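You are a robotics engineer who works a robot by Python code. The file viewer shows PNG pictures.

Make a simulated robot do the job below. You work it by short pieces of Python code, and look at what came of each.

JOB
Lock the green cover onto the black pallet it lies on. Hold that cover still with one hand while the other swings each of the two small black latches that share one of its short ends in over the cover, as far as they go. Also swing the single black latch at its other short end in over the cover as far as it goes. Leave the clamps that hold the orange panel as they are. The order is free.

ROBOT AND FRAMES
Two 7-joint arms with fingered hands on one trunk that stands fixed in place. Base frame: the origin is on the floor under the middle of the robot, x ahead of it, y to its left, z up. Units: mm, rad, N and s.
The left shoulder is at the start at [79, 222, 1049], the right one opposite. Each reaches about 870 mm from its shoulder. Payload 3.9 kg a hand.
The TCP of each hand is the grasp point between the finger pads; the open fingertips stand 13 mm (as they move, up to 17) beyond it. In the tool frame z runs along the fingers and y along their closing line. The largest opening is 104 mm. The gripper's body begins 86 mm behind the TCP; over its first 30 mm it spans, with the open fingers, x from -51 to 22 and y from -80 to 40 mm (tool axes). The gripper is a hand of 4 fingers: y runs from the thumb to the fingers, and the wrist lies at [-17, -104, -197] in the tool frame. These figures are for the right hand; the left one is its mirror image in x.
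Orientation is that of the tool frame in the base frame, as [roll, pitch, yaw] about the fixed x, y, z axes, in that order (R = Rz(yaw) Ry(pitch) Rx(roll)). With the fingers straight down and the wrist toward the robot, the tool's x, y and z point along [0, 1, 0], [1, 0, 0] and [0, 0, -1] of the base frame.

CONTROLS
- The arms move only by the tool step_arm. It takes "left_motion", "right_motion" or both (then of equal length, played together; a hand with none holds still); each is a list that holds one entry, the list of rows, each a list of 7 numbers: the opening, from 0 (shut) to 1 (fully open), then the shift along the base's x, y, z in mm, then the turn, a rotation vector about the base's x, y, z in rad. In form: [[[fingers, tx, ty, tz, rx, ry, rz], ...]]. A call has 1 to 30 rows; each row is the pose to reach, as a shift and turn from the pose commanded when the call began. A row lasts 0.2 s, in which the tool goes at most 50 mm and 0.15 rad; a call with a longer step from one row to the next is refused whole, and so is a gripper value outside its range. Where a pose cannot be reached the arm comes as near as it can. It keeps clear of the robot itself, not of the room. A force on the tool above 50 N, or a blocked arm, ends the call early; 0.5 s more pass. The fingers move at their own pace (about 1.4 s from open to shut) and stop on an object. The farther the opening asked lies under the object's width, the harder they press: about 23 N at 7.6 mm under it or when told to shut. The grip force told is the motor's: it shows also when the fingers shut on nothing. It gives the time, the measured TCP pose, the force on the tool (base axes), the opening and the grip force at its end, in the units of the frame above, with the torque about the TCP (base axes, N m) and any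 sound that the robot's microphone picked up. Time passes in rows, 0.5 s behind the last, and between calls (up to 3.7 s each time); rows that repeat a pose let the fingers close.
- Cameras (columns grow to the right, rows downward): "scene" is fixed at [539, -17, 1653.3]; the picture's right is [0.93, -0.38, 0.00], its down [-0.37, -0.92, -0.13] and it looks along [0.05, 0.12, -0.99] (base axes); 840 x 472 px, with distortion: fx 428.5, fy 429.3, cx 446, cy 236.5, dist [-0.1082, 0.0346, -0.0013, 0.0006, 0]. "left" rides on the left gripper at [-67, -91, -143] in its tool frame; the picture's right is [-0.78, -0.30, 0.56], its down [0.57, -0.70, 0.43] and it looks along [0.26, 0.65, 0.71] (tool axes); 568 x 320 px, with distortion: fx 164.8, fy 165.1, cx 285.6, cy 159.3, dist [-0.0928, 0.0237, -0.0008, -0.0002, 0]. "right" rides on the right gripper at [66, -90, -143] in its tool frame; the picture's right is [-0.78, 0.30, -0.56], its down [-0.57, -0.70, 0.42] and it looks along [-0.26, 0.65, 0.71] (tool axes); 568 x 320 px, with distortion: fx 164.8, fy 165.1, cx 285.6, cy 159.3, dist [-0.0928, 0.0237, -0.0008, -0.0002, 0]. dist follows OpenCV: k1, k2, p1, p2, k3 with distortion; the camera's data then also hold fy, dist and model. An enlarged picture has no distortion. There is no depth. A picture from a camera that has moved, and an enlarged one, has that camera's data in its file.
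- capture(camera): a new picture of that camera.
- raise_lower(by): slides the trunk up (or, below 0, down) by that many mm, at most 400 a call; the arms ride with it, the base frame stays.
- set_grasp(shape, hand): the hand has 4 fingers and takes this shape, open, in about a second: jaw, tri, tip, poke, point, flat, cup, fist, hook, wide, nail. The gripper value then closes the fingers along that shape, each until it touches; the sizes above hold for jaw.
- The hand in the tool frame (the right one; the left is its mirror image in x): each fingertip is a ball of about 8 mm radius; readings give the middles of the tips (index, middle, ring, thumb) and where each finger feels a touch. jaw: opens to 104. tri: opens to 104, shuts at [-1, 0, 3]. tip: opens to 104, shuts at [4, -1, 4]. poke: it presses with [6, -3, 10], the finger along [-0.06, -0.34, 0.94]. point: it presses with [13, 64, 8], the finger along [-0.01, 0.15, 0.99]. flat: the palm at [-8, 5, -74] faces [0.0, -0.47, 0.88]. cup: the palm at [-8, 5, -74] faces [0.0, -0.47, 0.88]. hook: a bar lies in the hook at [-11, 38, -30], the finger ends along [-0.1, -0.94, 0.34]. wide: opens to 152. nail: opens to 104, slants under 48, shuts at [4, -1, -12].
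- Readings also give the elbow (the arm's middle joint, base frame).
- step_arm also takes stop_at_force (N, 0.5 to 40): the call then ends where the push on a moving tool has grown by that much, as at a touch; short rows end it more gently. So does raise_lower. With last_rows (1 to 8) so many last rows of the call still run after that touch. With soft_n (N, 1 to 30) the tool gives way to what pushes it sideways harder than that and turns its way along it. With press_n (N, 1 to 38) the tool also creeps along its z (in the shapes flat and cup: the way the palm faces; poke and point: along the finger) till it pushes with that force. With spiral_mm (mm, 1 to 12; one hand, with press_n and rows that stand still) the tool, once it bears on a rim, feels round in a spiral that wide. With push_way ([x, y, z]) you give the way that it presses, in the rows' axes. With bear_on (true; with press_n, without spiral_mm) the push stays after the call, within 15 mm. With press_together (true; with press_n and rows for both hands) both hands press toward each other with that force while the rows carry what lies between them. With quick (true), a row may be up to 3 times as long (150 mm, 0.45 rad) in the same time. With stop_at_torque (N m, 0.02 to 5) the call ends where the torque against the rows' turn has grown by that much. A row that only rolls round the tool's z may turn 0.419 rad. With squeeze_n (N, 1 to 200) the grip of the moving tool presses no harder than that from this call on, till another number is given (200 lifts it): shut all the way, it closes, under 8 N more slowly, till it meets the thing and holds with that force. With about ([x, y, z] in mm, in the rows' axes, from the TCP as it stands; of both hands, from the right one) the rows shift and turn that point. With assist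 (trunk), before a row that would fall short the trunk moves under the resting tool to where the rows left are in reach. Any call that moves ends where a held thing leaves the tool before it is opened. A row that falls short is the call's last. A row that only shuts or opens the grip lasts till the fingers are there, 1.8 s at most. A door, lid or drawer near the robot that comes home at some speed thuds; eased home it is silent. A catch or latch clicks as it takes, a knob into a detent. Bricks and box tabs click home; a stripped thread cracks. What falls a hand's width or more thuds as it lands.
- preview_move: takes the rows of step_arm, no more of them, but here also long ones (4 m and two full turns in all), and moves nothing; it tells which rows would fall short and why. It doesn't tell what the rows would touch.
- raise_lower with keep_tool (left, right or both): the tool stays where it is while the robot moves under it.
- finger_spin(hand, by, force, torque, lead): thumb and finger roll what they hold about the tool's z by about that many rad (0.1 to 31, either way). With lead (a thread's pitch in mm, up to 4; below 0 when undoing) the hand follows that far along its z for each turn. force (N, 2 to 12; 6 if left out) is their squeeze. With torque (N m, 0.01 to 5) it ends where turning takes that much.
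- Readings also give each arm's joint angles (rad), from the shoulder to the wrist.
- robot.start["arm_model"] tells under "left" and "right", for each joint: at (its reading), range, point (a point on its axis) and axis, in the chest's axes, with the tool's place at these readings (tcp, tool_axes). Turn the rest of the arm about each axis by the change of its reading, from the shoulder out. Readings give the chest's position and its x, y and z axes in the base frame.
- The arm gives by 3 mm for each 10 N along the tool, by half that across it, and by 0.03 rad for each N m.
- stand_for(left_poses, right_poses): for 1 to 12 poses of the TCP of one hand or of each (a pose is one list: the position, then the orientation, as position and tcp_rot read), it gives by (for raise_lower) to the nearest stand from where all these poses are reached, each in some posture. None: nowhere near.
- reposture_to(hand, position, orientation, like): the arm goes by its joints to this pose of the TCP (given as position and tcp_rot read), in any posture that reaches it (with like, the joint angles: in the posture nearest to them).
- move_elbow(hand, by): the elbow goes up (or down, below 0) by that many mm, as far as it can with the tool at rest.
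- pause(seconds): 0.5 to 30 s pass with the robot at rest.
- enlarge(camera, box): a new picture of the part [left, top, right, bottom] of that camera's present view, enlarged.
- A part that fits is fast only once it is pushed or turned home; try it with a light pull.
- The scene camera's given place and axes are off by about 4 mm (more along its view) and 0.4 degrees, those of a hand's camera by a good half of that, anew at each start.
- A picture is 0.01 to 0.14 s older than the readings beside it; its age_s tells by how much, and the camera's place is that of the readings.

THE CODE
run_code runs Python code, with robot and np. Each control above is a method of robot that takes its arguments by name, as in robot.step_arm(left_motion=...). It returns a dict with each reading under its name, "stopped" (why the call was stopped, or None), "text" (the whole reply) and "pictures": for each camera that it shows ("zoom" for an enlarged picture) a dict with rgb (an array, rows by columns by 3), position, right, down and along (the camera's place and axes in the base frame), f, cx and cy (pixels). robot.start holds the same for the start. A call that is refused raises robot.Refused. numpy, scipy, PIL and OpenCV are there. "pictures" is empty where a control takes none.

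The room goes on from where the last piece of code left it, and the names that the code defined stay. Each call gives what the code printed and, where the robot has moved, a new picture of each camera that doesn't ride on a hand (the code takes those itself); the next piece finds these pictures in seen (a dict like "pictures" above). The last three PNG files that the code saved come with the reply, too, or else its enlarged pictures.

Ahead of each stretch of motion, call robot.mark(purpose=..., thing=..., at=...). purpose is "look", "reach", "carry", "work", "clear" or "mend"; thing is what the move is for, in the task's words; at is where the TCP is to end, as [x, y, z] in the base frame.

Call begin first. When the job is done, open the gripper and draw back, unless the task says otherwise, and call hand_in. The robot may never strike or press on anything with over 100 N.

Request:
begin()

```text
The code runs in /workdir/runs/start0.
time_s: 0.0
left_position: [516.3, 318.4, 1000.7]
left_tcp_rot: [3.141, 0.0, 1.572]
left_wrist_force: [0.2, 0.3, 0.3]
left_ft_torque: [0.0, 0.03, 0.02]
left_grip_width: 103.5
left_grip_force: 0.1
left_shape: jaw
left_fingertips: [[-11.3, 59.6, 3.7], [11.2, 60.5, 3.4], [34.9, 59.7, 0.0], [-0.1, -60.0, 1.2]]
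left_joint angles: [0.461, 1.164, 0.098, 2.232, 1.134, -1.752, 0.686]
left_elbow: [187.8, 479.1, 970.1]
right_position: [558.3, -226.6, 964.9]
right_tcp_rot: [-3.141, 0.001, 1.571]
right_wrist_force: [0.4, 0.3, 0.8]
right_ft_torque: [-0.01, 0.0, 0.0]
right_grip_width: 103.7
right_grip_force: 0.0
right_shape: jaw
right_fingertips: [[12.9, 59.3, 2.9], [-11.4, 59.9, 3.9], [-34.6, 59.1, 0.1], [-1.0, -60.1, 0.3]]
right_joint angles: [0.942, 1.374, -0.515, 1.868, -1.874, 1.419, -2.475]
right_elbow: [223.0, -476.8, 1065.5]
trunk travel left (down, up): [-500.0, 440.0]
chest position: [1.7, 0.5, 1045.6]
chest axes: [[1.0, -0.0002, -0.0002], [0.0002, 1.0, 0.0], [0.0002, 0.0, 1.0]]
at 0 s; pictures: scene
```

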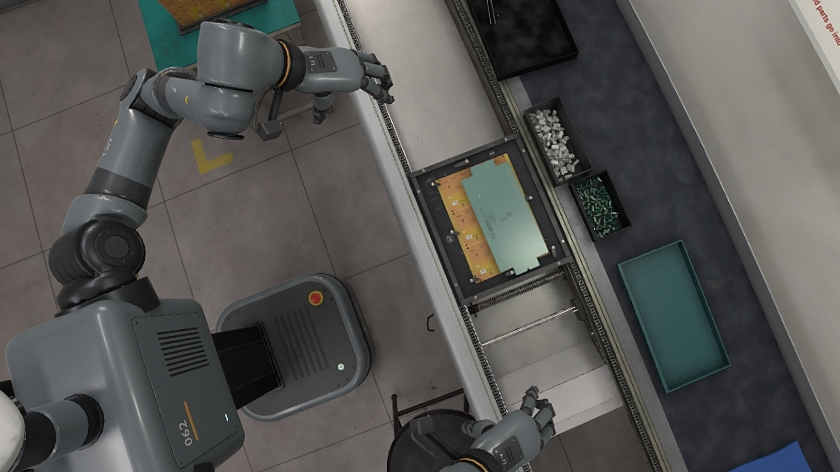

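```python
import numpy as np
from PIL import Image
print(robot.start.keys())
p=robot.start['pictures']['scene']
print({k:v for k,v in p.items() if k!='rgb'})
r=robot.enlarge(camera='scene',box=[400,125,590,315])
z=r['pictures']['zoom']; print(z['rgb'].shape,{k:v for k,v in z.items() if k!='rgb'})
Image.fromarray(z['rgb']).save('a.png')
print(robot.start['arm_model'])
```

```text
dict_keys(['stopped', 'text', 'time_s', 'left_position', 'left_tcp_rot', 'left_wrist_force', 'left_ft_torque', 'left_grip_width', 'left_grip_force', 'left_shape', 'left_fingertips', 'left_joint angles', 'left_elbow', 'right_position', 'right_tcp_rot', 'right_wrist_force', 'right_ft_torque', 'right_grip_width', 'right_grip_force', 'right_shape', 'right_fingertips', 'right_joint angles', 'right_elbow', 'trunk travel left (down, up)', 'chest position', 'chest axes', 'pictures', 'arm_model'])
{'position': array([ 539. ,  -17. , 1653.3]), 'right': array([ 0.9263, -0.3768,  0.    ]), 'down': array([-0.3734, -0.9178, -0.1349]), 'along': array([ 0.0508,  0.1249, -0.9909]), 'f': 428.5, 'cx': 446.0, 'cy': 236.5, 'fy': 429.3, 'dist': array([-0.1082,  0.0346, -0.0013,  0.0006,  0.    ]), 'model': 'radial', 'age_s': 0.131}
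(475, 840, 3) {'position': array([ 539. ,  -17. , 1653.3]), 'right': array([ 0.9263, -0.3768,  0.    ]), 'down': array([-0.3734, -0.9178, -0.1349]), 'along': array([ 0.0508,  0.1249, -0.9909]), 'f': 1054.2, 'cx': 296.7, 'cy': 278.5, 'age_s': 0.131}
{'left': {'at': [0.46042, 1.16344, 0.09826, 2.23315, 1.13516, -1.75266, 0.68644], 'range': [[-1.15192, 2.96706], [-0.40143, 2.56563], [-2.56563, 2.56563], [0.03491, 2.51327], [-2.86234, 2.86234], [-2.00713, 2.00713], [-3.00197, 3.00197]], 'point': [[69.8, 153.5, 0.1], [79.0, 222.4, 2.1], [104.0, 300.3, -26.6], [188.0, 479.5, -78.7], [265.0, 431.0, -11.5], [411.9, 334.2, 151.5], [444.9, 334.3, 107.6]], 'axis': [[0.0, -0.9553, -0.2955], [0.8958, -0.1313, 0.4246], [-0.2888, -0.8982, 0.3314], [0.4241, -0.4304, -0.7968], [-0.4993, 0.6229, -0.6022], [-0.506, -0.7738, -0.3809], [-0.6014, -0.0001, 0.799]], 'slides': [False, False, False, False, False, False, False], 'tcp': [516.2, 317.4, -45.1], 'tool_axes': [[-0.0004, 1.0, -0.0002], [1.0, 0.0004, -0.0006], [-0.0006, -0.0002, -1.0]]}, 'right': {'at': [0.94265, 1.37427, -0.5154, 1.8675, -1.87361, 1.4186, -2.4747], 'range': [[-1.15192, 2.96706], [-0.40143, 2.56563], [-2.56563, 2.56563], [0.03491, 2.51327], [-2.86234, 2.86234], [-2.00713, 2.00713], [-3.00197, 3.00197]], 'point': [[69.8, -153.6, 0.1], [86.5, -220.6, 8.2], [119.9, -300.6, 7.5], [223.6, -476.7, 16.7], [319.7, -433.2, 57.4], [454.2, -243.2, 114.8], [487.3, -243.2, 70.9]], 'axis': [[0.0, -0.9553, 0.2955], [-0.5875, -0.2391, -0.7731], [0.3855, -0.9227, -0.0076], [-0.3295, -0.1453, 0.9329], [0.7115, 0.6113, 0.3465], [-0.4941, 0.7859, -0.3718], [0.6017, 0.0004, -0.7987]], 'slides': [False, False, False, False, False, False, False], 'tcp': [558.6, -226.3, -81.7], 'tool_axes': [[-0.0001, 1.0, 0.0004], [1.0, 0.0001, -0.0002], [-0.0002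, 0.0004, -1.0]]}}
at 0 s; pictures: a.png
```

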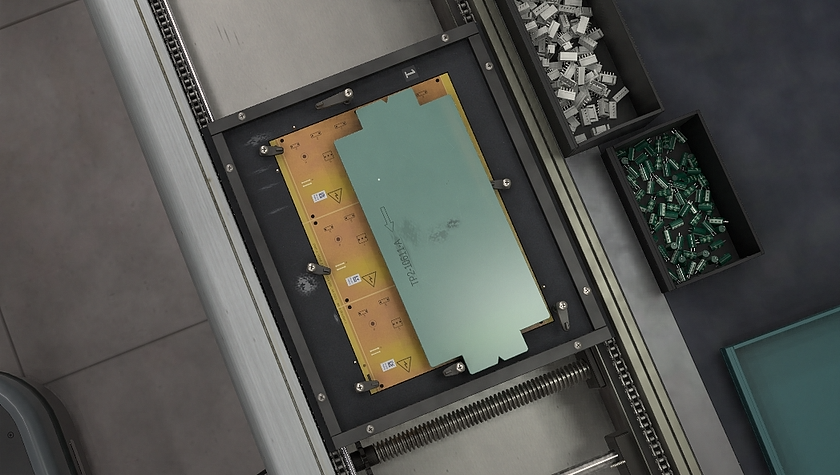

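```python
Z={}
for n,b in [('top',[440,140,520,185]),('bot',[490,238,570,283]),('bot2',[495,255,540,285])]:
    r=robot.enlarge(camera='scene',box=b)
    z=r['pictures']['zoom']; Z[n]=z; print(z['rgb'].shape,{k:v for k,v in z.items() if k in('f','cx','cy')})
    im=(255*(z['rgb']/255.)**0.6).astype('uint8')
    Image.fromarray(im).save(n+'.png')
```

```text
(475, 840, 3) {'f': 4462.9, 'cx': 63.1, 'cy': 1010.7}
(475, 840, 3) {'f': 4430.9, 'cx': -455.6, 'cy': -13.5}
(475, 840, 3) {'f': 5838.0, 'cx': -558.6, 'cy': -221.3}
at 0 s; pictures: top.png, bot.png, bot2.png
```

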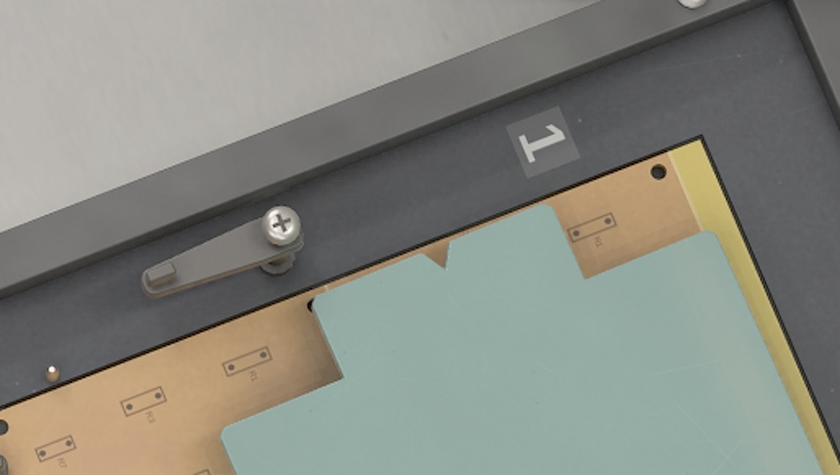

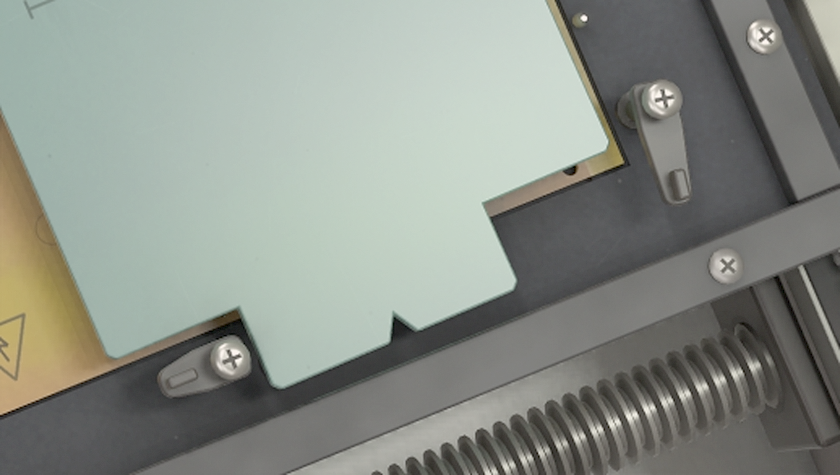

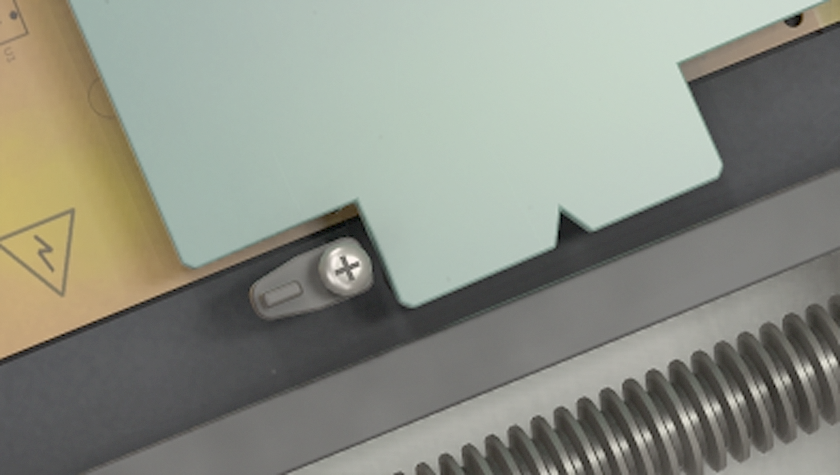

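```python
C={}
for c in ['left','right']:
    r=robot.capture(camera=c)
    z=r['pictures'][c]; C[c]=z
    print({k:v for k,v in z.items() if k!='rgb'})
    Image.fromarray(z['rgb']).resize((1136,640),Image.LANCZOS).save(c+'.png')
r=robot.enlarge(camera='scene',box=[420,165,500,290])
z=r['pictures']['zoom']; Z['cl']=z
Image.fromarray((255*(z['rgb']/255.)**0.6).astype('uint8')).save('cl.png')
```

```text
{'position': array([ 426.8,  250.3, 1144.2]), 'right': array([-0.2968, -0.7758, -0.5567]), 'down': array([-0.7011,  0.5729, -0.4246]), 'along': array([ 0.6484,  0.2643, -0.714 ]), 'f': 164.8, 'cx': 285.6, 'cy': 159.3, 'fy': 165.1, 'dist': array([-0.0928,  0.0237, -0.0008, -0.0002,  0.    ]), 'model': 'radial', 'age_s': 0.115}
{'position': array([ 468.4, -160.3, 1108.6]), 'right': array([ 0.2963, -0.7765,  0.5562]), 'down': array([-0.7026, -0.5717, -0.4237]), 'along': array([ 0.6469, -0.2652, -0.7149]), 'f': 164.8, 'cx': 285.6, 'cy': 159.3, 'fy': 165.1, 'dist': array([-0.0928,  0.0237, -0.0008, -0.0002,  0.    ]), 'model': 'radial', 'age_s': 0.117}
at 0 s; pictures: left.png, right.png, cl.png
```

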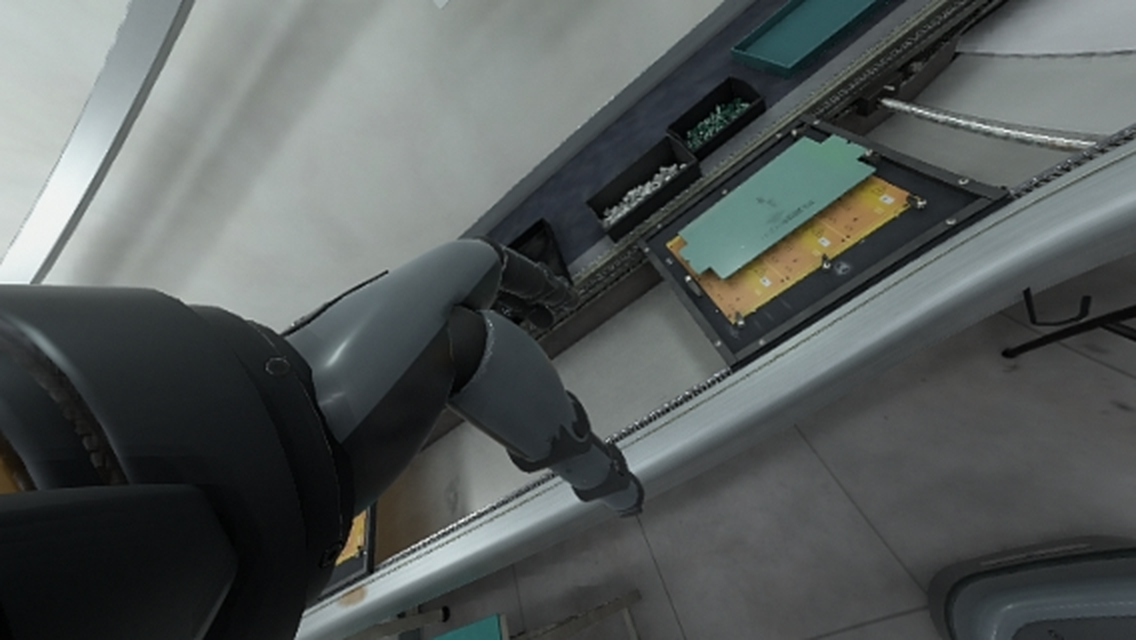

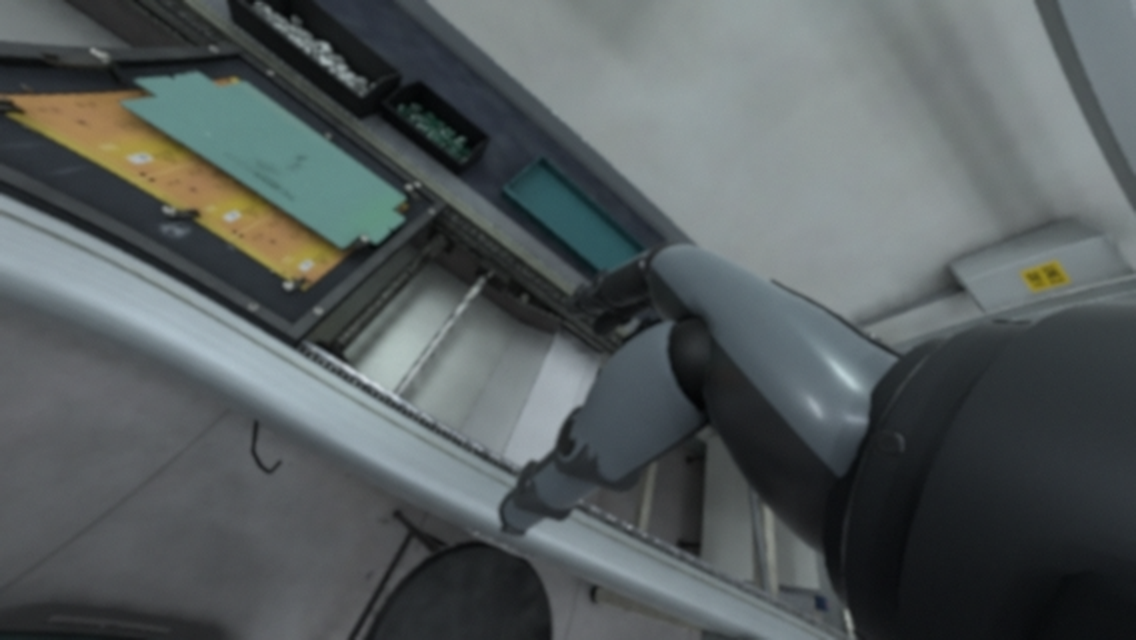

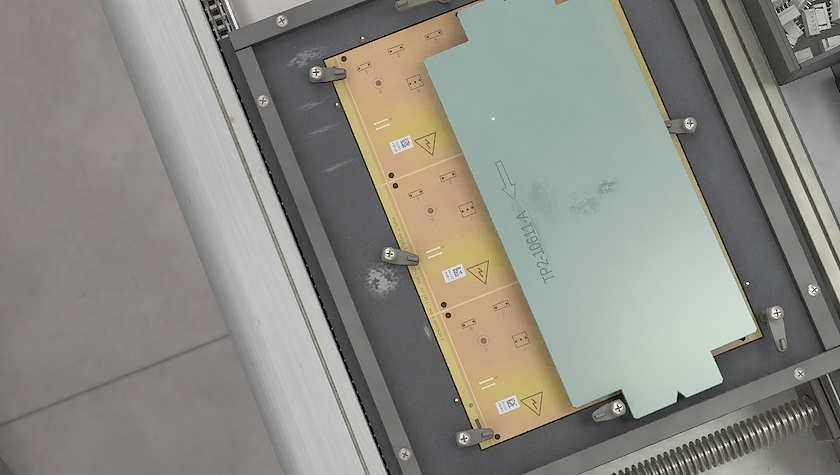

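```python
def show(z,n,g=0.6):
    Image.fromarray((255*(z['rgb']/255.)**g).astype('uint8')).save(n+'.png')
for n,c,b in [('L1','left',[380,50,470,110]),('L2','left',[320,105,400,170]),('R1','right',[130,75,230,150])]:
    r=robot.enlarge(camera=c,box=b)
    z=r['pictures']['zoom']; Z[n]=z; print(z['rgb'].shape,{k:v for k,v in z.items() if k!='rgb'})
    show(z,n)
```

```text
(319, 568, 3) {'position': array([ 426.8,  250.3, 1144.2]), 'right': array([-0.2968, -0.7758, -0.5567]), 'down': array([-0.7011,  0.5729, -0.4246]), 'along': array([ 0.6484,  0.2643, -0.714 ]), 'f': 766.4, 'cx': -415.3, 'cy': 556.0, 'age_s': 0.115}
(319, 568, 3) {'position': array([ 426.8,  250.3, 1144.2]), 'right': array([-0.2968, -0.7758, -0.5567]), 'down': array([-0.7011,  0.5729, -0.4246]), 'along': array([ 0.6484,  0.2643, -0.714 ]), 'f': 771.4, 'cx': -79.0, 'cy': 266.4, 'age_s': 0.115}
(319, 568, 3) {'position': array([ 468.4, -160.3, 1108.6]), 'right': array([ 0.2963, -0.7765,  0.5562]), 'down': array([-0.7026, -0.5717, -0.4237]), 'along': array([ 0.6469, -0.2652, -0.7149]), 'f': 641.5, 'cx': 722.5, 'cy': 355.5, 'age_s': 0.117}
at 0 s; pictures: L1.png, L2.png, R1.png
```

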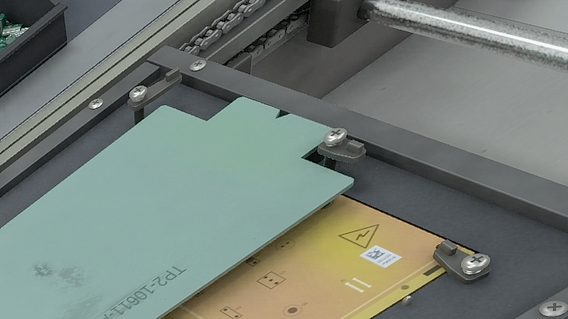

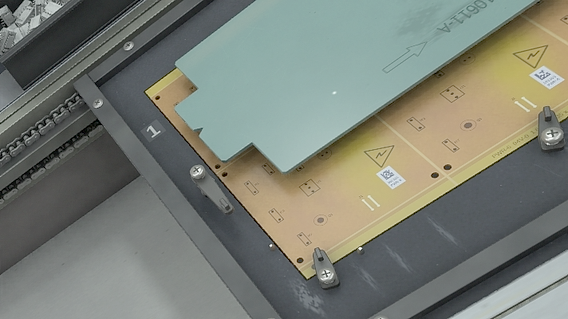

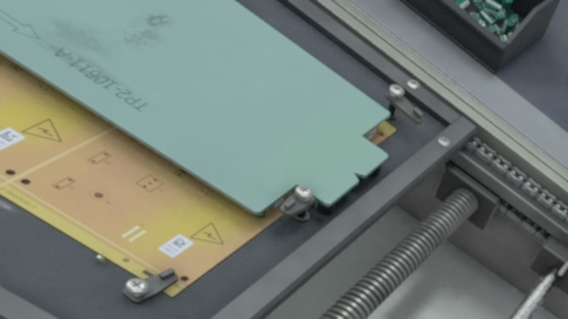

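```python
def ray(z,u,v):
    d=np.array(z['along'])+np.array(z['right'])*(u-z['cx'])/z['f']+np.array(z['down'])*(v-z['cy'])/z['f']
    return np.array(z['position'],float),d/np.linalg.norm(d)
def tri(obs):
    A=np.zeros((3,3));b=np.zeros(3);rs=[]
    for z,u,v in obs:
        o,d=ray(Z[z] if isinstance(z,str) else z,u,v);M=np.eye(3)-np.outer(d,d);A+=M;b+=M@o;rs.append((o,M))
    p=np.linalg.solve(A,b)
    return p.round(1),[round(np.linalg.norm(M@(p-o)),1) for o,M in rs]
def onz(z,u,v,h):
    o,d=ray(Z[z] if isinstance(z,str) else z,u,v);return (o+d*(h-o[2])/d[2]).round(1)
def proj(z,p):
    z=Z[z] if isinstance(z,str) else z
    q=np.array(p)-z['position'];w=q@z['along'];return np.array([z['cx']+z['f']*(q@z['right'])/w,z['cy']+z['f']*(q@z['down'])/w])
print('A screw (near)',tri([('bot',231,357),('L1',336,135),('R1',303,192)]))
print('B screw (far)',tri([('bot',664,99),('L1',138,92),('R1',396,91)]))
print('C screw',tri([('top',281,224),('L2',197,172)]))
print('clamp screw',tri([('cl',463,438),('L1',476,262),('R1',136,287)]))
print('clamp screw2',tri([('cl',316,73),('L2',326,274)]))
print('cover corner near-right',tri([('bot',110,358),('L1',354,180),('R1',257,212)]))
print('cover corner far-right',tri([('bot',609,148),('L1',165,105),('R1',390,113)]))
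print('cover notch',tri([('bot',394,313),('L1',277,118),('R1',352,173)]))
print('cover corner near-left',tri([('top',221,430),('L2',283,171)]))
print('cover notch l',tri([('top',445,268),('L2',203,128)]))
print('frame screw',tri([('bot',727,265),('L1',198,65),('R1',443,142)]))
for n,c,b in [('L3','left',[420,62,450,90]),('L4','left',[390,52,420,76]),('L5','left',[332,128,362,155])]:
    r=robot.enlarge(camera=c,box=b)
    z=r['pictures']['zoom']; Z[n]=z; print(z['rgb'].shape,z['f'])
    Image.fromarray((255*(z['rgb']/255.)**.6).astype('uint8')).resize((1136,638),Image.LANCZOS).save(n+'.png')
```

```text
A screw (near) (array([680.5, -28.8, 787.9]), [np.float64(3.0), np.float64(3.4), np.float64(3.6)])
B screw (far) (array([779.3, -14.3, 787. ]), [np.float64(2.9), np.float64(3.3), np.float64(3.6)])
C screw (array([680.9, 218.4, 797.9]), [np.float64(2.1), np.float64(2.1)])
clamp screw (array([599.4, -12.9, 773.6]), [np.float64(3.5), np.float64(3.9), np.float64(3.9)])
clamp screw2 (array([598.2, 202.8, 789.3]), [np.float64(1.0), np.float64(1.0)])
cover corner near-right (array([660.3, -20.1, 779.8]), [np.float64(3.2), np.float64(3.6), np.float64(3.6)])
cover corner far-right (array([767.5, -19.2, 779.6]), [np.float64(3.1), np.float64(2.8), np.float64(3.2)])
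cover notch (array([714.8, -33. , 779.7]), [np.float64(2.9), np.float64(3.4), np.float64(3.7)])
cover corner near-left (array([655. , 186.2, 792.4]), [np.float64(1.4), np.float64(1.4)])
cover notch l (array([709.3, 200.3, 789.1]), [np.float64(2.0), np.float64(2.0)])
frame screw (array([781.1, -49.2, 773.5]), [np.float64(2.8), np.float64(3.6), np.float64(3.8)])
(319, 568, 3) 1634.7
(319, 568, 3) 1861.6
(319, 568, 3) 1903.7
at 0 s; pictures: L3.png, L4.png, L5.png
```

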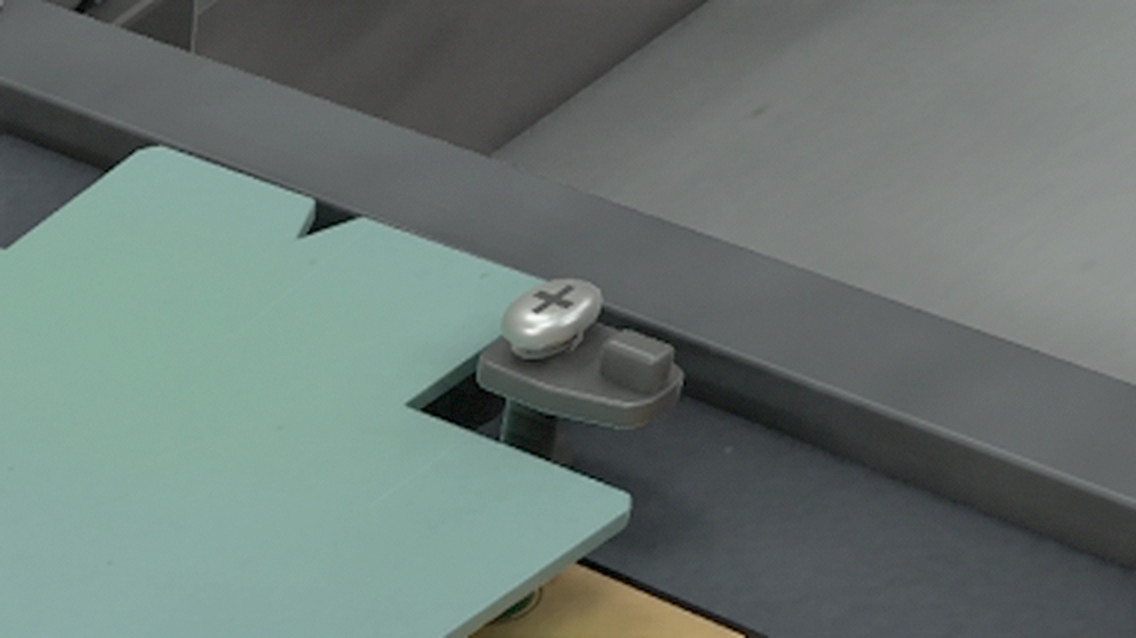

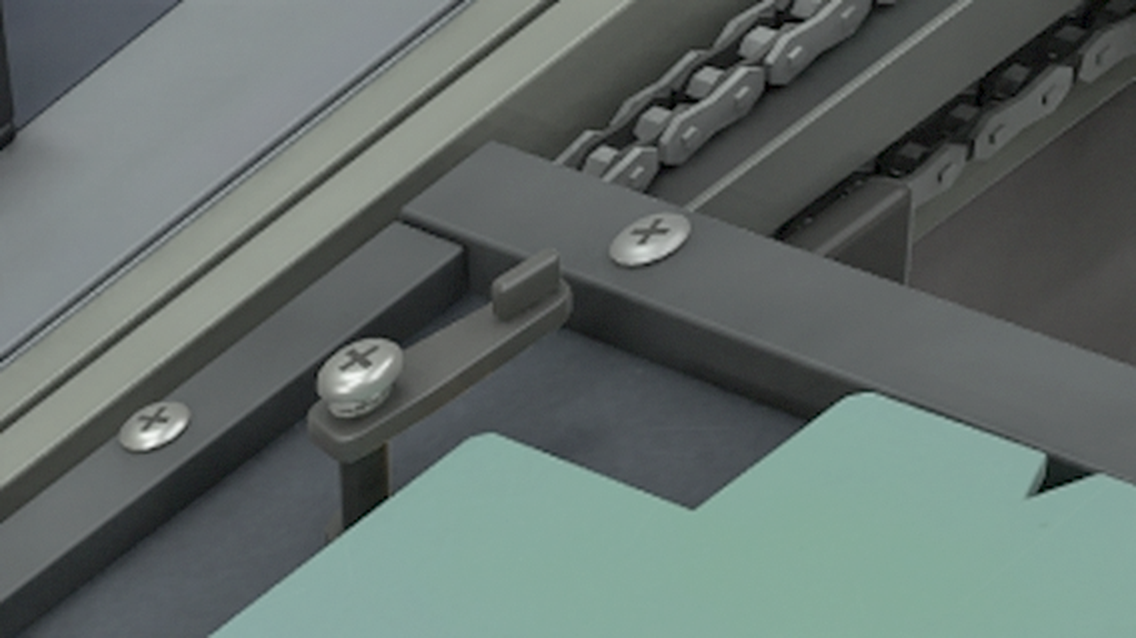

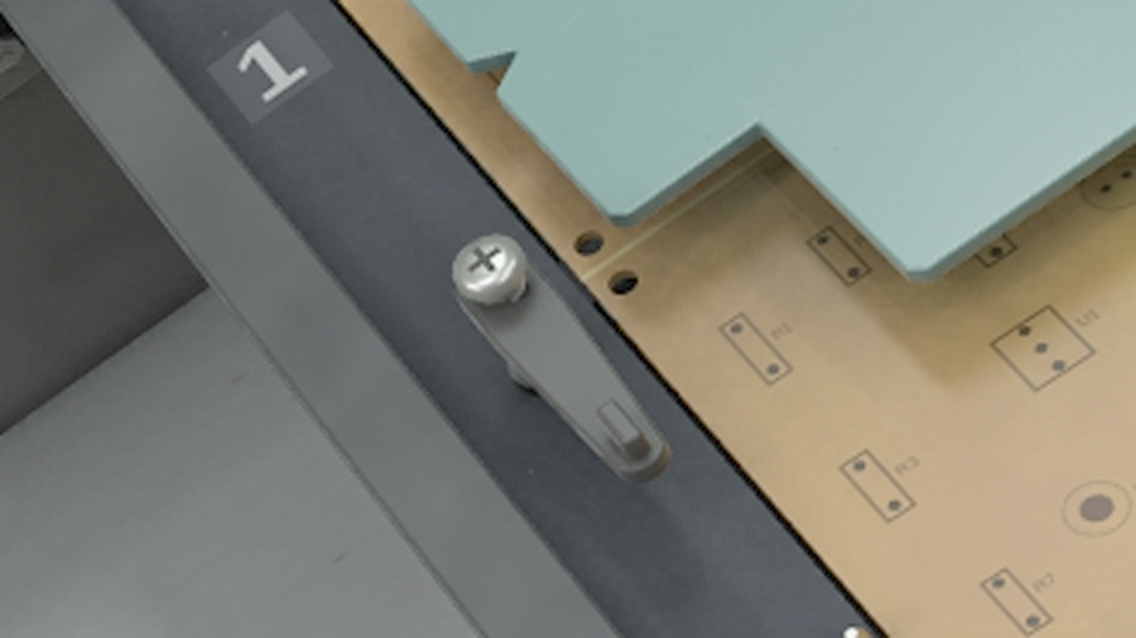

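```python
import cv2
from PIL import ImageDraw
def projd(c,p):
    q=np.array(p,float)-c['position'];w=q@c['along'];x=(q@c['right'])/w;y=(q@c['down'])/w
    k1,k2,p1,p2,k3=c['dist'];r2=x*x+y*y;f=1+k1*r2+k2*r2*r2
    return np.array([c['cx']+c['f']*(x*f+2*p1*x*y+p2*(r2+2*x*x)),c['cy']+c['fy']*(y*f+p1*(r2+2*y*y)+2*p2*x*y)])
C['scene']=robot.start['pictures']['scene']
def crop(cam,p,half=14,size=200):
    """virtual pinhole looking at p, half-width 'half' mm"""
    c=C[cam];u,v=projd(c,p);dist=np.linalg.norm(np.array(p)-c['position'])
    H,W=c['rgb'].shape[:2]
    hw=max(half*1.6*c['f']/dist,8)
    b=[max(0,u-hw),max(0,v-hw),min(W,u+hw),min(H,v+hw)]
    z=robot.enlarge(camera=cam,box=[int(round(t)) for t in b])['pictures']['zoom']
    al=np.array(p,float)-z['position'];al/=np.linalg.norm(al)
    ri=np.cross(al,[0,0,1.]) if cam!='scene' else np.cross(al,[1.,0,0]);ri/=np.linalg.norm(ri);dn=np.cross(al,ri)
    f=size/2/half*dist
    V=dict(position=z['position'],along=al,right=ri,down=dn,f=f,cx=size/2,cy=size/2,cam=cam)
    uu,vv=np.meshgrid(np.arange(size),np.arange(size))
    D=al+ri*((uu-size/2)/f)[...,None]+dn*((vv-size/2)/f)[...,None]
    w=D@z['along']
    mx=(z['cx']+z['f']*(D@z['right'])/w).astype('float32');my=(z['cy']+z['f']*(D@z['down'])/w).astype('float32')
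    V['rgb']=cv2.remap(z['rgb'],mx,my,cv2.INTER_CUBIC)
    return V
def montage(rows,name,g=0.7,grid=20):
    s=rows[0][0]['rgb'].shape[0]
    im=Image.new('RGB',(s*max(len(r) for r in rows),s*len(rows)))
    for i,r in enumerate(rows):
        for j,V in enumerate(r):
            t=Image.fromarray((255*(V['rgb']/255.)**g).astype('uint8'));d=ImageDraw.Draw(t)
            for k in range(0,s,grid):
                d.line([k,0,k,4],fill='red');d.line([0,k,4,k],fill='red')
            d.rectangle([0,0,s-1,s-1],outline='yellow')
            im.paste(t,(j*s,i*s))
    im.save(name+'.png')
P0={'A':[680.5,-28.8,788],'B':[779.3,-14.3,787],'Cs':[680.9,218.4,794],'cl1':[599.4,-12.9,774],'cl2':[598.2,202.8,783],'fs':[781,-49,773.5]}
V={}
for k,p in P0.items():
    for cam in ['scene','left','right']:
        try: V[k,cam]=crop(cam,p)
        except Exception as e: print(k,cam,e); V[k,cam]={'rgb':np.zeros((200,200,3),'uint8')}
montage([[V[k,cam] for k in P0] for cam in ['scene','left','right']],'m1')
```

```text
cl2 right -35 is not a number from 0 to 568
at 0 s; pictures: m1.png
```

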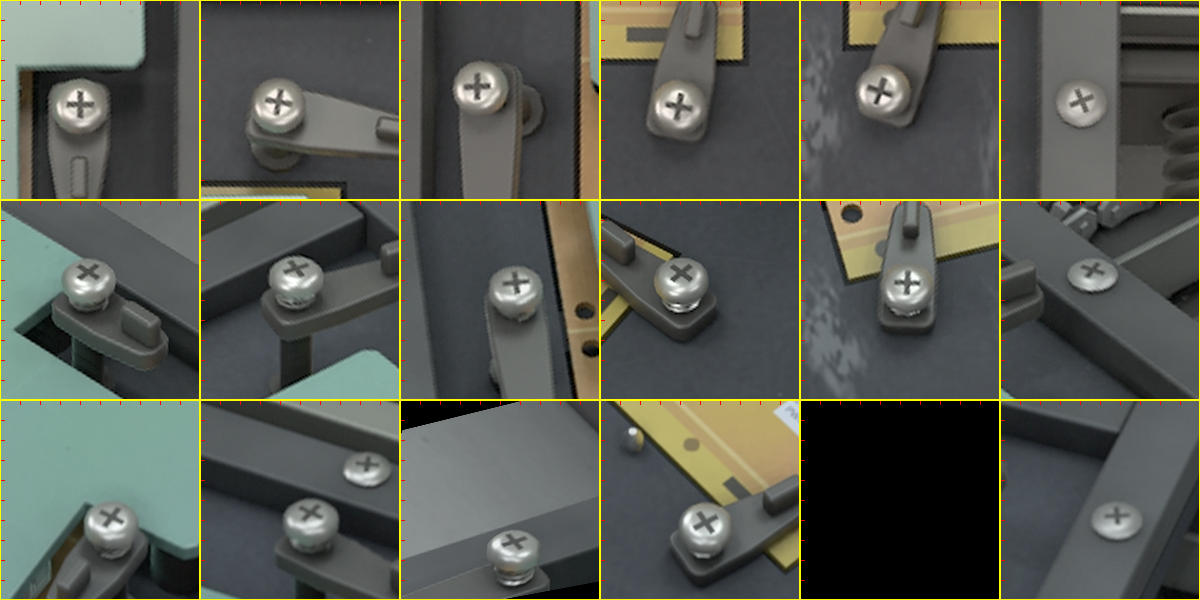

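```python
from scipy.optimize import least_squares
from scipy.spatial.transform import Rotation as Rot
obs={'scene':{'A':(80,104),'B':(79,102),'Cs':(78,86),'cl1':(79,106),'cl2':(81,91),'fs':(81,101)},
'left':{'A':(88,72),'B':(95,68),'Cs':(115,82),'cl1':(80,72),'cl2':(107,83),'fs':(92,70)},
'right':{'A':(111,117),'B':(110,112),'Cs':(114,141),'cl1':(106,122),'fs':(117,116)}}
OB=[(k,cam,*ray(V[k,cam],*uv)) for cam in obs for k,uv in obs[cam].items()]
names=list(P0)
cams=['scene','left','right']
def fit(OB,extra=None):
    def res(x):
        r=[];cx=x[:18].reshape(3,6);P=dict(zip(names,x[18:].reshape(-1,3)))
        for k,cam,o,d in OB:
            i=cams.index(cam);o2=o+cx[i,:3];d2=Rot.from_rotvec(cx[i,3:]).apply(d)
            r+=list(np.cross(P[k]-o2,d2)/0.25)
        r+=list(cx[0,:3]/[3,3,5])+list(cx[0,3:]/0.005)
        for i in(1,2): r+=list(cx[i,:3]/2)+list(cx[i,3:]/0.0035)
        r+=[(P['A'][2]-P['B'][2])/.2,(P['A'][2]-P['Cs'][2])/.3,(P['cl1'][2]-P['cl2'][2])/.3]
        return np.array(r)
    x0=np.r_[np.zeros(18),np.array([P0[k] for k in names],float).ravel()]
    s=least_squares(res,x0,x_scale=np.r_[np.tile([1,1,1,.002,.002,.002],3),np.ones(len(x0)-18)])
    cov=np.linalg.inv(s.jac.T@s.jac);sd=np.sqrt(np.diag(cov))
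    return s,sd
s,sd=fit(OB)
np.set_printoptions(suppress=True,precision=4,linewidth=150)
print(s.cost);print(s.x[:18].reshape(3,6))
for k,p,e in zip(names,s.x[18:].reshape(-1,3),sd[18:].reshape(-1,3)):print(k,p.round(1),e.round(1))
print(s.fun[:len(OB)*3].reshape(-1,3).round(1))
```

```text
5.287678192960806
[[ 0.6301 -1.1377 -4.2178 -0.0062 -0.0022  0.0019]
 [-2.1763  0.6278  1.3535  0.001   0.0038 -0.0026]
 [ 1.8963 -0.1222 -0.6787 -0.0009 -0.0031 -0.0008]]
A [681.9 -32.2 787.5] [2.2 1.6 3. ]
B [780.4 -17.4 787.5] [2.7 1.6 3. ]
Cs [685.2 215.6 787.5] [2.3 1.9 3. ]
cl1 [601.  -16.4 772.8] [1.9 1.5 3. ]
cl2 [602.  200.2 772.8] [1.9 1.8 3. ]
fs [782.7 -52.6 772.9] [2.8 1.7 3.2]
[[-0.2 -0.1 -0. ]
 [-0.2  0.1 -0. ]
 [ 0.2 -0.4 -0.1]
 [-0.5  0.3 -0. ]
 [ 0.1 -0.  -0. ]
 [ 0.6  0.1  0.2]
 [ 0.2  0.4 -0.1]
 [ 0.  -0.2  0.1]
 [-0.2  0.2 -0.2]
 [ 0.3 -0.2  0.3]
 [-0.1  0.  -0. ]
 [-0.2 -0.3 -0. ]
 [ 0.2 -0.3 -0. ]
 [ 0.   0.1  0.1]
 [ 0.1  0.1  0.2]
 [ 0.2 -0.1  0. ]
 [-0.4  0.2 -0.3]]
at 0 s; pictures: none, as the robot has not moved
```

```python
COR=dict(zip(cams,s.x[:18].reshape(3,6)))
PP=dict(zip(names,s.x[18:].reshape(-1,3)))
def corr(z,cam,c=None):
    c=COR[cam] if c is None else c
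    R=Rot.from_rotvec(c[3:]);z=dict(z);z['position']=z['position']+c[:3]
    for k in('right','down','along'):z[k]=R.apply(z[k])
    return z
def zoomat(cam,p,half):
    c=C[cam];u,v=projd(c,p);dist=np.linalg.norm(np.array(p)-c['position'])
    H,W=c['rgb'].shape[:2];hw=max(half*1.5*c['f']/dist,8)
    b=[max(0,u-hw),max(0,v-hw),min(W,u+hw),min(H,v+hw)]
    return robot.enlarge(camera=cam,box=[int(round(t)) for t in b])['pictures']['zoom']
def ortho(z,cx,cy,h,half=35,size=420,g=0.7,step=10):
    # up = +x, left = +y
    jj,ii=np.meshgrid(np.arange(size),np.arange(size));sc=size/2/half
    X=cx-(ii-size/2)/sc;Y=cy-(jj-size/2)/sc
    D=np.stack([X,Y,np.full_like(X,h)],-1)-z['position'];w=D@z['along']
    mx=(z['cx']+z['f']*(D@z['right'])/w).astype('float32');my=(z['cy']+z['f']*(D@z['down'])/w).astype('float32')
    a=cv2.remap(z['rgb'],mx,my,cv2.INTER_CUBIC)
    t=Image.fromarray((255*(a/255.)**g).astype('uint8')).convert('RGB');d=ImageDraw.Draw(t,'RGBA')
    for x in np.arange(np.ceil((cx-half)/step)*step,cx+half,step):
        i=size/2-(x-cx)*sc;d.line([0,i,size,i],fill=(255,0,0,70));d.text((2,i-10),str(int(x)),fill='yellow')
    for y in np.arange(np.ceil((cy-half)/step)*step,cy+half,step):
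        j=size/2-(y-cy)*sc;d.line([j,0,j,size],fill=(255,0,0,70));d.text((j+2,2),str(int(y)),fill='yellow')
    return t
def grid(rows,name):
    s_=rows[0][0].size[0];im=Image.new('RGB',(s_*max(map(len,rows)),s_*len(rows)))
    for i,r in enumerate(rows):
        for j,t in enumerate(r):im.paste(t,(j*s_,i*s_))
    im.save(name+'.png')
cen={'A':(678,-25),'B':(772,-22),'C':(680,205)}
ZZ={(k,cam):corr(zoomat(cam,[*c,782],35),cam) for k,c in cen.items() for cam in ['scene','left']}
grid([[ortho(ZZ[k,cam],*cen[k],782) for k in cen] for cam in ['scene','left']],'o1')
for k in list(Z): 
    Z[k+'c']=corr(Z[k],'left' if k[0]=='L' else 'right' if k[0]=='R' else 'scene')
print('cover corner near-right',tri([('botc',110,358),('L1c',354,180),('R1c',257,212)]))
print('cover corner far-right',tri([('botc',609,148),('L1c',165,105),('R1c',390,113)]))
print('cover notch',tri([('botc',394,313),('L1c',277,118),('R1c',352,173)]))
print('inner corner',tri([('botc',240,307),('L3c',406/2,404/2)]))
print('inner corner far',tri([('botc',483,204),('L4c',693/2,511/2)]))
print('inner corner l',tri([('topc',342,378),('L5c',759/2,123/2)]))
print('cover notch l',tri([('topc',445,268),('L5c',517/2,50/2)]))
print('nub A top',tri([('bot2c',279,293),('L3c',638/2,345/2)]))
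print('nub B top',tri([('botc',680,183),('L4c',525/2,270/2)]))
print('nub C top',tri([('topc',159,272),('L5c',617/2,418/2)]))
print('hole',tri([('topc',311,306),('L5c',622/2,283/2)]))
```

```text
cover corner near-right (array([661.5, -23.3, 777.9]), [np.float64(0.2), np.float64(0.2), np.float64(0.1)])
cover corner far-right (array([768.7, -22.5, 778. ]), [np.float64(0.2), np.float64(0.5), np.float64(0.3)])
cover notch (array([716. , -36.2, 778. ]), [np.float64(0.5), np.float64(0.3), np.float64(0.6)])
inner corner (array([688.9, -23.9, 777.6]), [np.float64(0.1), np.float64(0.1)])
inner corner far (array([741.6, -23.1, 777.5]), [np.float64(0.1), np.float64(0.1)])
inner corner l (array([685.9, 183.9, 777.9]), [np.float64(0.1), np.float64(0.1)])
cover notch l (array([713.8, 197.2, 777.6]), [np.float64(0.2), np.float64(0.2)])
nub A top (array([671.5, -31.8, 786.3]), [np.float64(0.2), np.float64(0.2)])
nub B top (array([777. , -33.7, 786. ]), [np.float64(0.1), np.float64(0.1)])
nub C top (array([658.9, 215.6, 786.8]), [np.float64(0.0), np.float64(0.0)])
hole (array([688.2, 203.6, 764.2]), [np.float64(0.1), np.float64(0.1)])
at 0 s; pictures: o1.png
```

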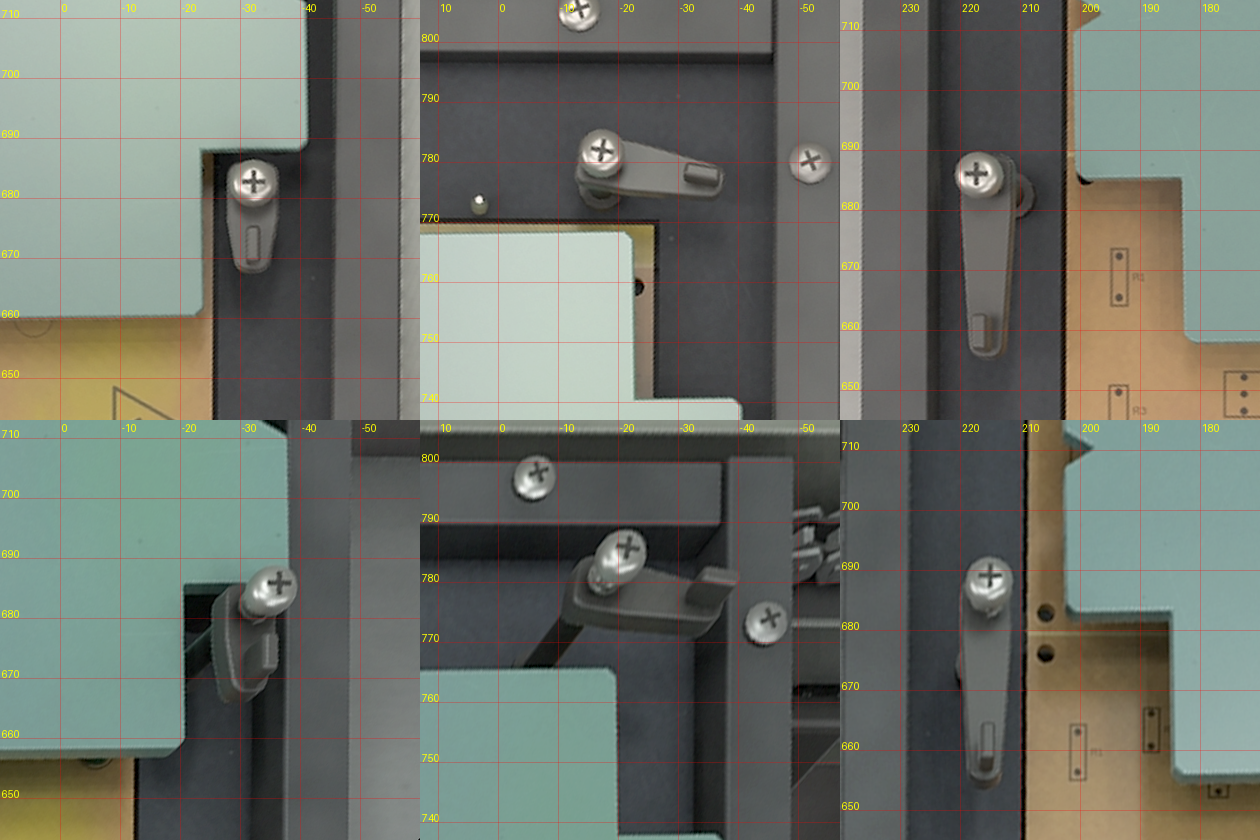

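```python
robot.mark(purpose='reach',thing='green cover',at=[712,105,778])
r=robot.set_grasp(shape='poke',hand='left')
robot.mark(purpose='reach',thing='small black latch',at=[672,-46,790])
r=robot.set_grasp(shape='poke',hand='right')
print(r['text'])
for c in ['left','right']:
    z=robot.capture(camera=c)['pictures'][c]
    Image.fromarray(z['rgb']).resize((1136,640),Image.LANCZOS).save(c+'.png')
```

```text
time_s: 3.2
left_position: [516.2, 318.5, 1000.8]
left_tcp_rot: [3.14, 0.0, 1.572]
left_wrist_force: [0.1, 0.1, -0.5]
left_ft_torque: [-0.02, 0.03, 0.0]
left_grip_width: 0.0
left_grip_force: 0.1
left_shape: poke
left_fingertips: [[-5.6, -8.7, -1.3], [10.8, -3.0, -44.9], [30.1, -7.2, -52.7], [-18.4, -2.4, -34.2]]
left_joint angles: [0.461, 1.164, 0.098, 2.232, 1.134, -1.752, 0.686]
left_elbow: [185.5, 476.9, 967.9]
right_position: [558.3, -226.5, 965.0]
right_tcp_rot: [-3.141, 0.001, 1.571]
right_wrist_force: [-0.7, 0.1, 0.3]
right_ft_torque: [0.01, 0.04, -0.01]
right_grip_width: 0.1
right_grip_force: 0.0
right_shape: poke
right_fingertips: [[5.6, -5.4, 1.5], [-11.4, -3.5, -44.9], [-29.9, -6.8, -49.9], [17.8, 2.4, -34.3]]
right_joint angles: [0.942, 1.375, -0.515, 1.868, -1.873, 1.419, -2.475]
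right_elbow: [223.0, -476.8, 1065.5]
trunk travel left (down, up): [-500.0, 440.0]
chest position: [1.6, 0.5, 1045.6]
chest axes: [[1.0, 0.0, -0.0001], [0.0, 1.0, 0.0], [0.0001, 0.0, 1.0]]
at 3 s; pictures: scene, left.png, right.png
```

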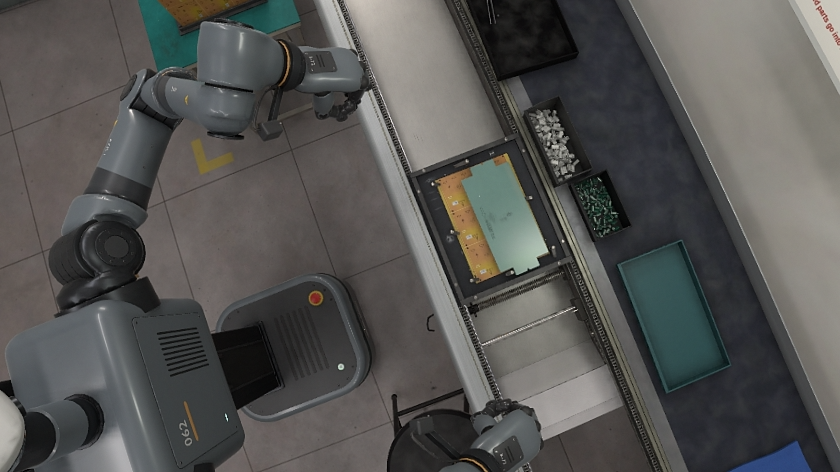

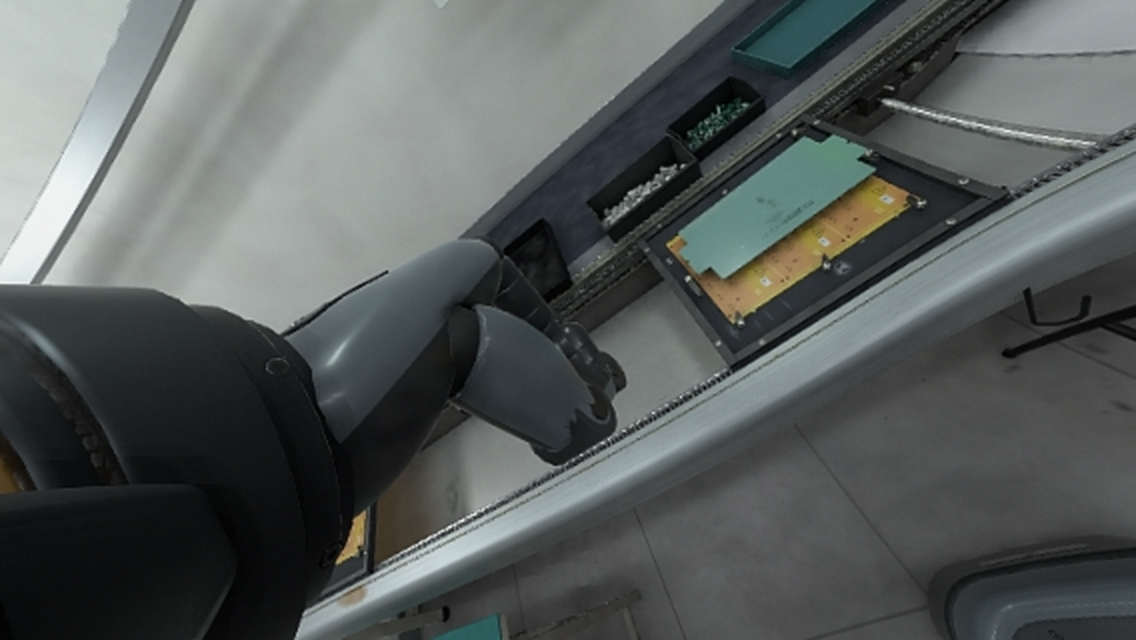

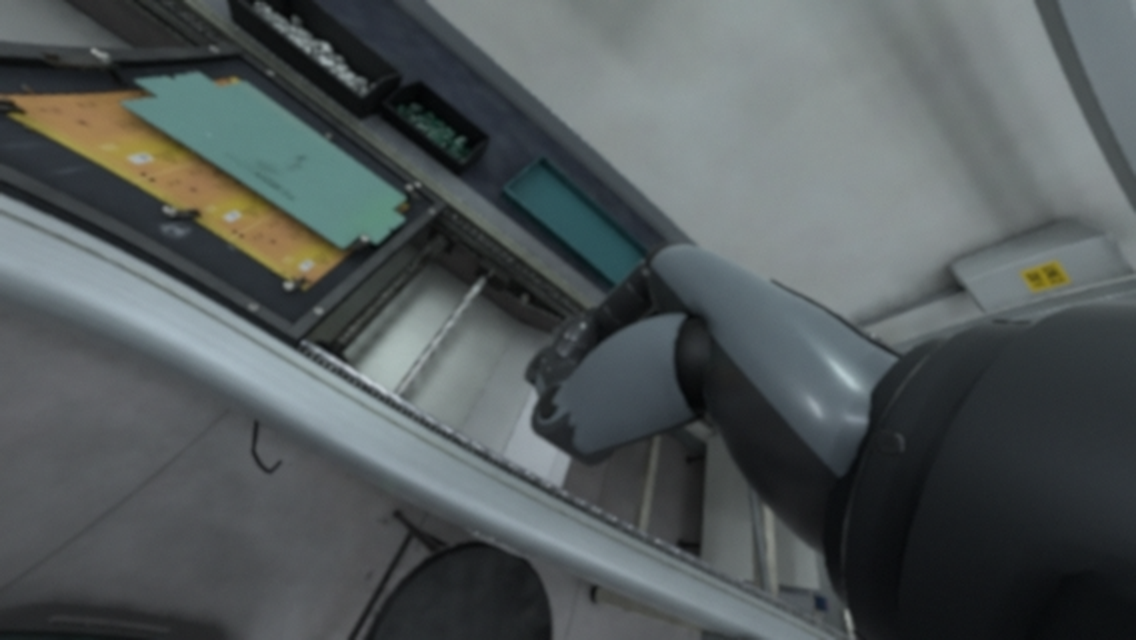

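```python
def Rm(rpy): return Rot.from_euler('xyz',rpy)
R0=Rot.from_matrix(np.array([[0,1,0],[1,0,0],[0,0,-1.]]).T)
def ori(yaw,tilt,roll=0):
    # tilt>0: fingers point forward ; yaw>0: fingers point to the left
    return Rot.from_euler('z',yaw,degrees=True)*Rot.from_euler('y',-tilt,degrees=True)*Rot.from_euler('x',roll,degrees=True)*R0
last=r
def tipw(r,h,i=0): return np.array(r[h+'_position'])+Rm(r[h+'_tcp_rot']).apply(r[h+'_fingertips'][i])
ims=[]
for h,b in [('left',[250,130,350,240]),('right',[230,130,330,240])]:
    z=robot.enlarge(camera=h,box=b)['pictures']['zoom']
    t=Image.fromarray((255*(z['rgb']/255.)**.5).astype('uint8'));d=ImageDraw.Draw(t)
    for i in (0,3):
        p=tipw(last,h,i);u,v=proj(z,p);rad=8*z['f']/np.linalg.norm(p-z['position'])
        d.ellipse([u-rad,v-rad,u+rad,v+rad],outline='red')
    t.resize((1136,638),Image.LANCZOS).save(h+'.png')
z=robot.enlarge(camera='scene',box=[290,40,400,135])['pictures']['zoom'];show(z,'a',.5)
def pv(h,tips,R):
    off=np.array(last[h+'_fingertips'][0]);p0=np.array(last[h+'_position']);Rc=Rm(last[h+'_tcp_rot'])
    rows=[[1.0,*(np.array(t)-R.apply(off)-p0),*(R*Rc.inv()).as_rotvec()] for t in tips]
    return robot.preview_move(**{h+'_motion':[[list(map(float,x)) for x in rows]]})
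for yaw,tilt in [(25,20),(25,10),(0,20)]:
    print(yaw,tilt,pv('right',[[670,-47,815],[670,-47,787],[680,-15,787],[790,-40,815],[790,-40,787],[760,-10,787]],ori(yaw,tilt))['text'])
for yaw,tilt in [(-30,20),(-30,10),(-15,20)]:
    print(yaw,tilt,pv('left',[[712,105,815],[712,105,785],[660,230,815],[660,230,787],[690,190,787]],ori(yaw,tilt))['text'])
```

```text
25 20 every row is in reach
right fingertips at the last pose, as now bent (base frame): [[760.0, -9.0, 788.0], [755.0, -30.0, 831.0], [758.0, -50.0, 835.0], [750.0, -1.0, 823.0]]
25 10 right hand would fall short: row 4, 5 (row 4: joint 7 at its end (1 is at the shoulder); short by 35.0 mm and 0.0 rad; another posture of the arm reaches the last pose; with assist the robot looks for a place from which the rows are in reach)
right fingertips at the last pose, as now bent (base frame): [[761.0, -9.0, 788.0], [762.0, -27.0, 833.0], [766.0, -47.0, 838.0], [756.0, 2.0, 824.0]]
0 20 every row is in reach
right fingertips at the last pose, as now bent (base frame): [[761.0, -9.0, 788.0], [747.0, -26.0, 831.0], [741.0, -45.0, 835.0], [755.0, 3.0, 823.0]]
-30 20 every row is in reach
left fingertips at the last pose, as now bent (base frame): [[690.0, 189.0, 787.0], [690.0, 208.0, 831.0], [694.0, 228.0, 837.0], [680.0, 181.0, 822.0]]
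-30 10 every row is in reach
left fingertips at the last pose, as now bent (base frame): [[690.0, 189.0, 787.0], [697.0, 204.0, 832.0], [702.0, 223.0, 839.0], [685.0, 178.0, 823.0]]
-15 20 every row is in reach
left fingertips at the last pose, as now bent (base frame): [[690.0, 189.0, 787.0], [685.0, 207.0, 831.0], [684.0, 228.0, 837.0], [682.0, 178.0, 822.0]]
at 3 s; pictures: scene, left.png, right.png, a.png
```

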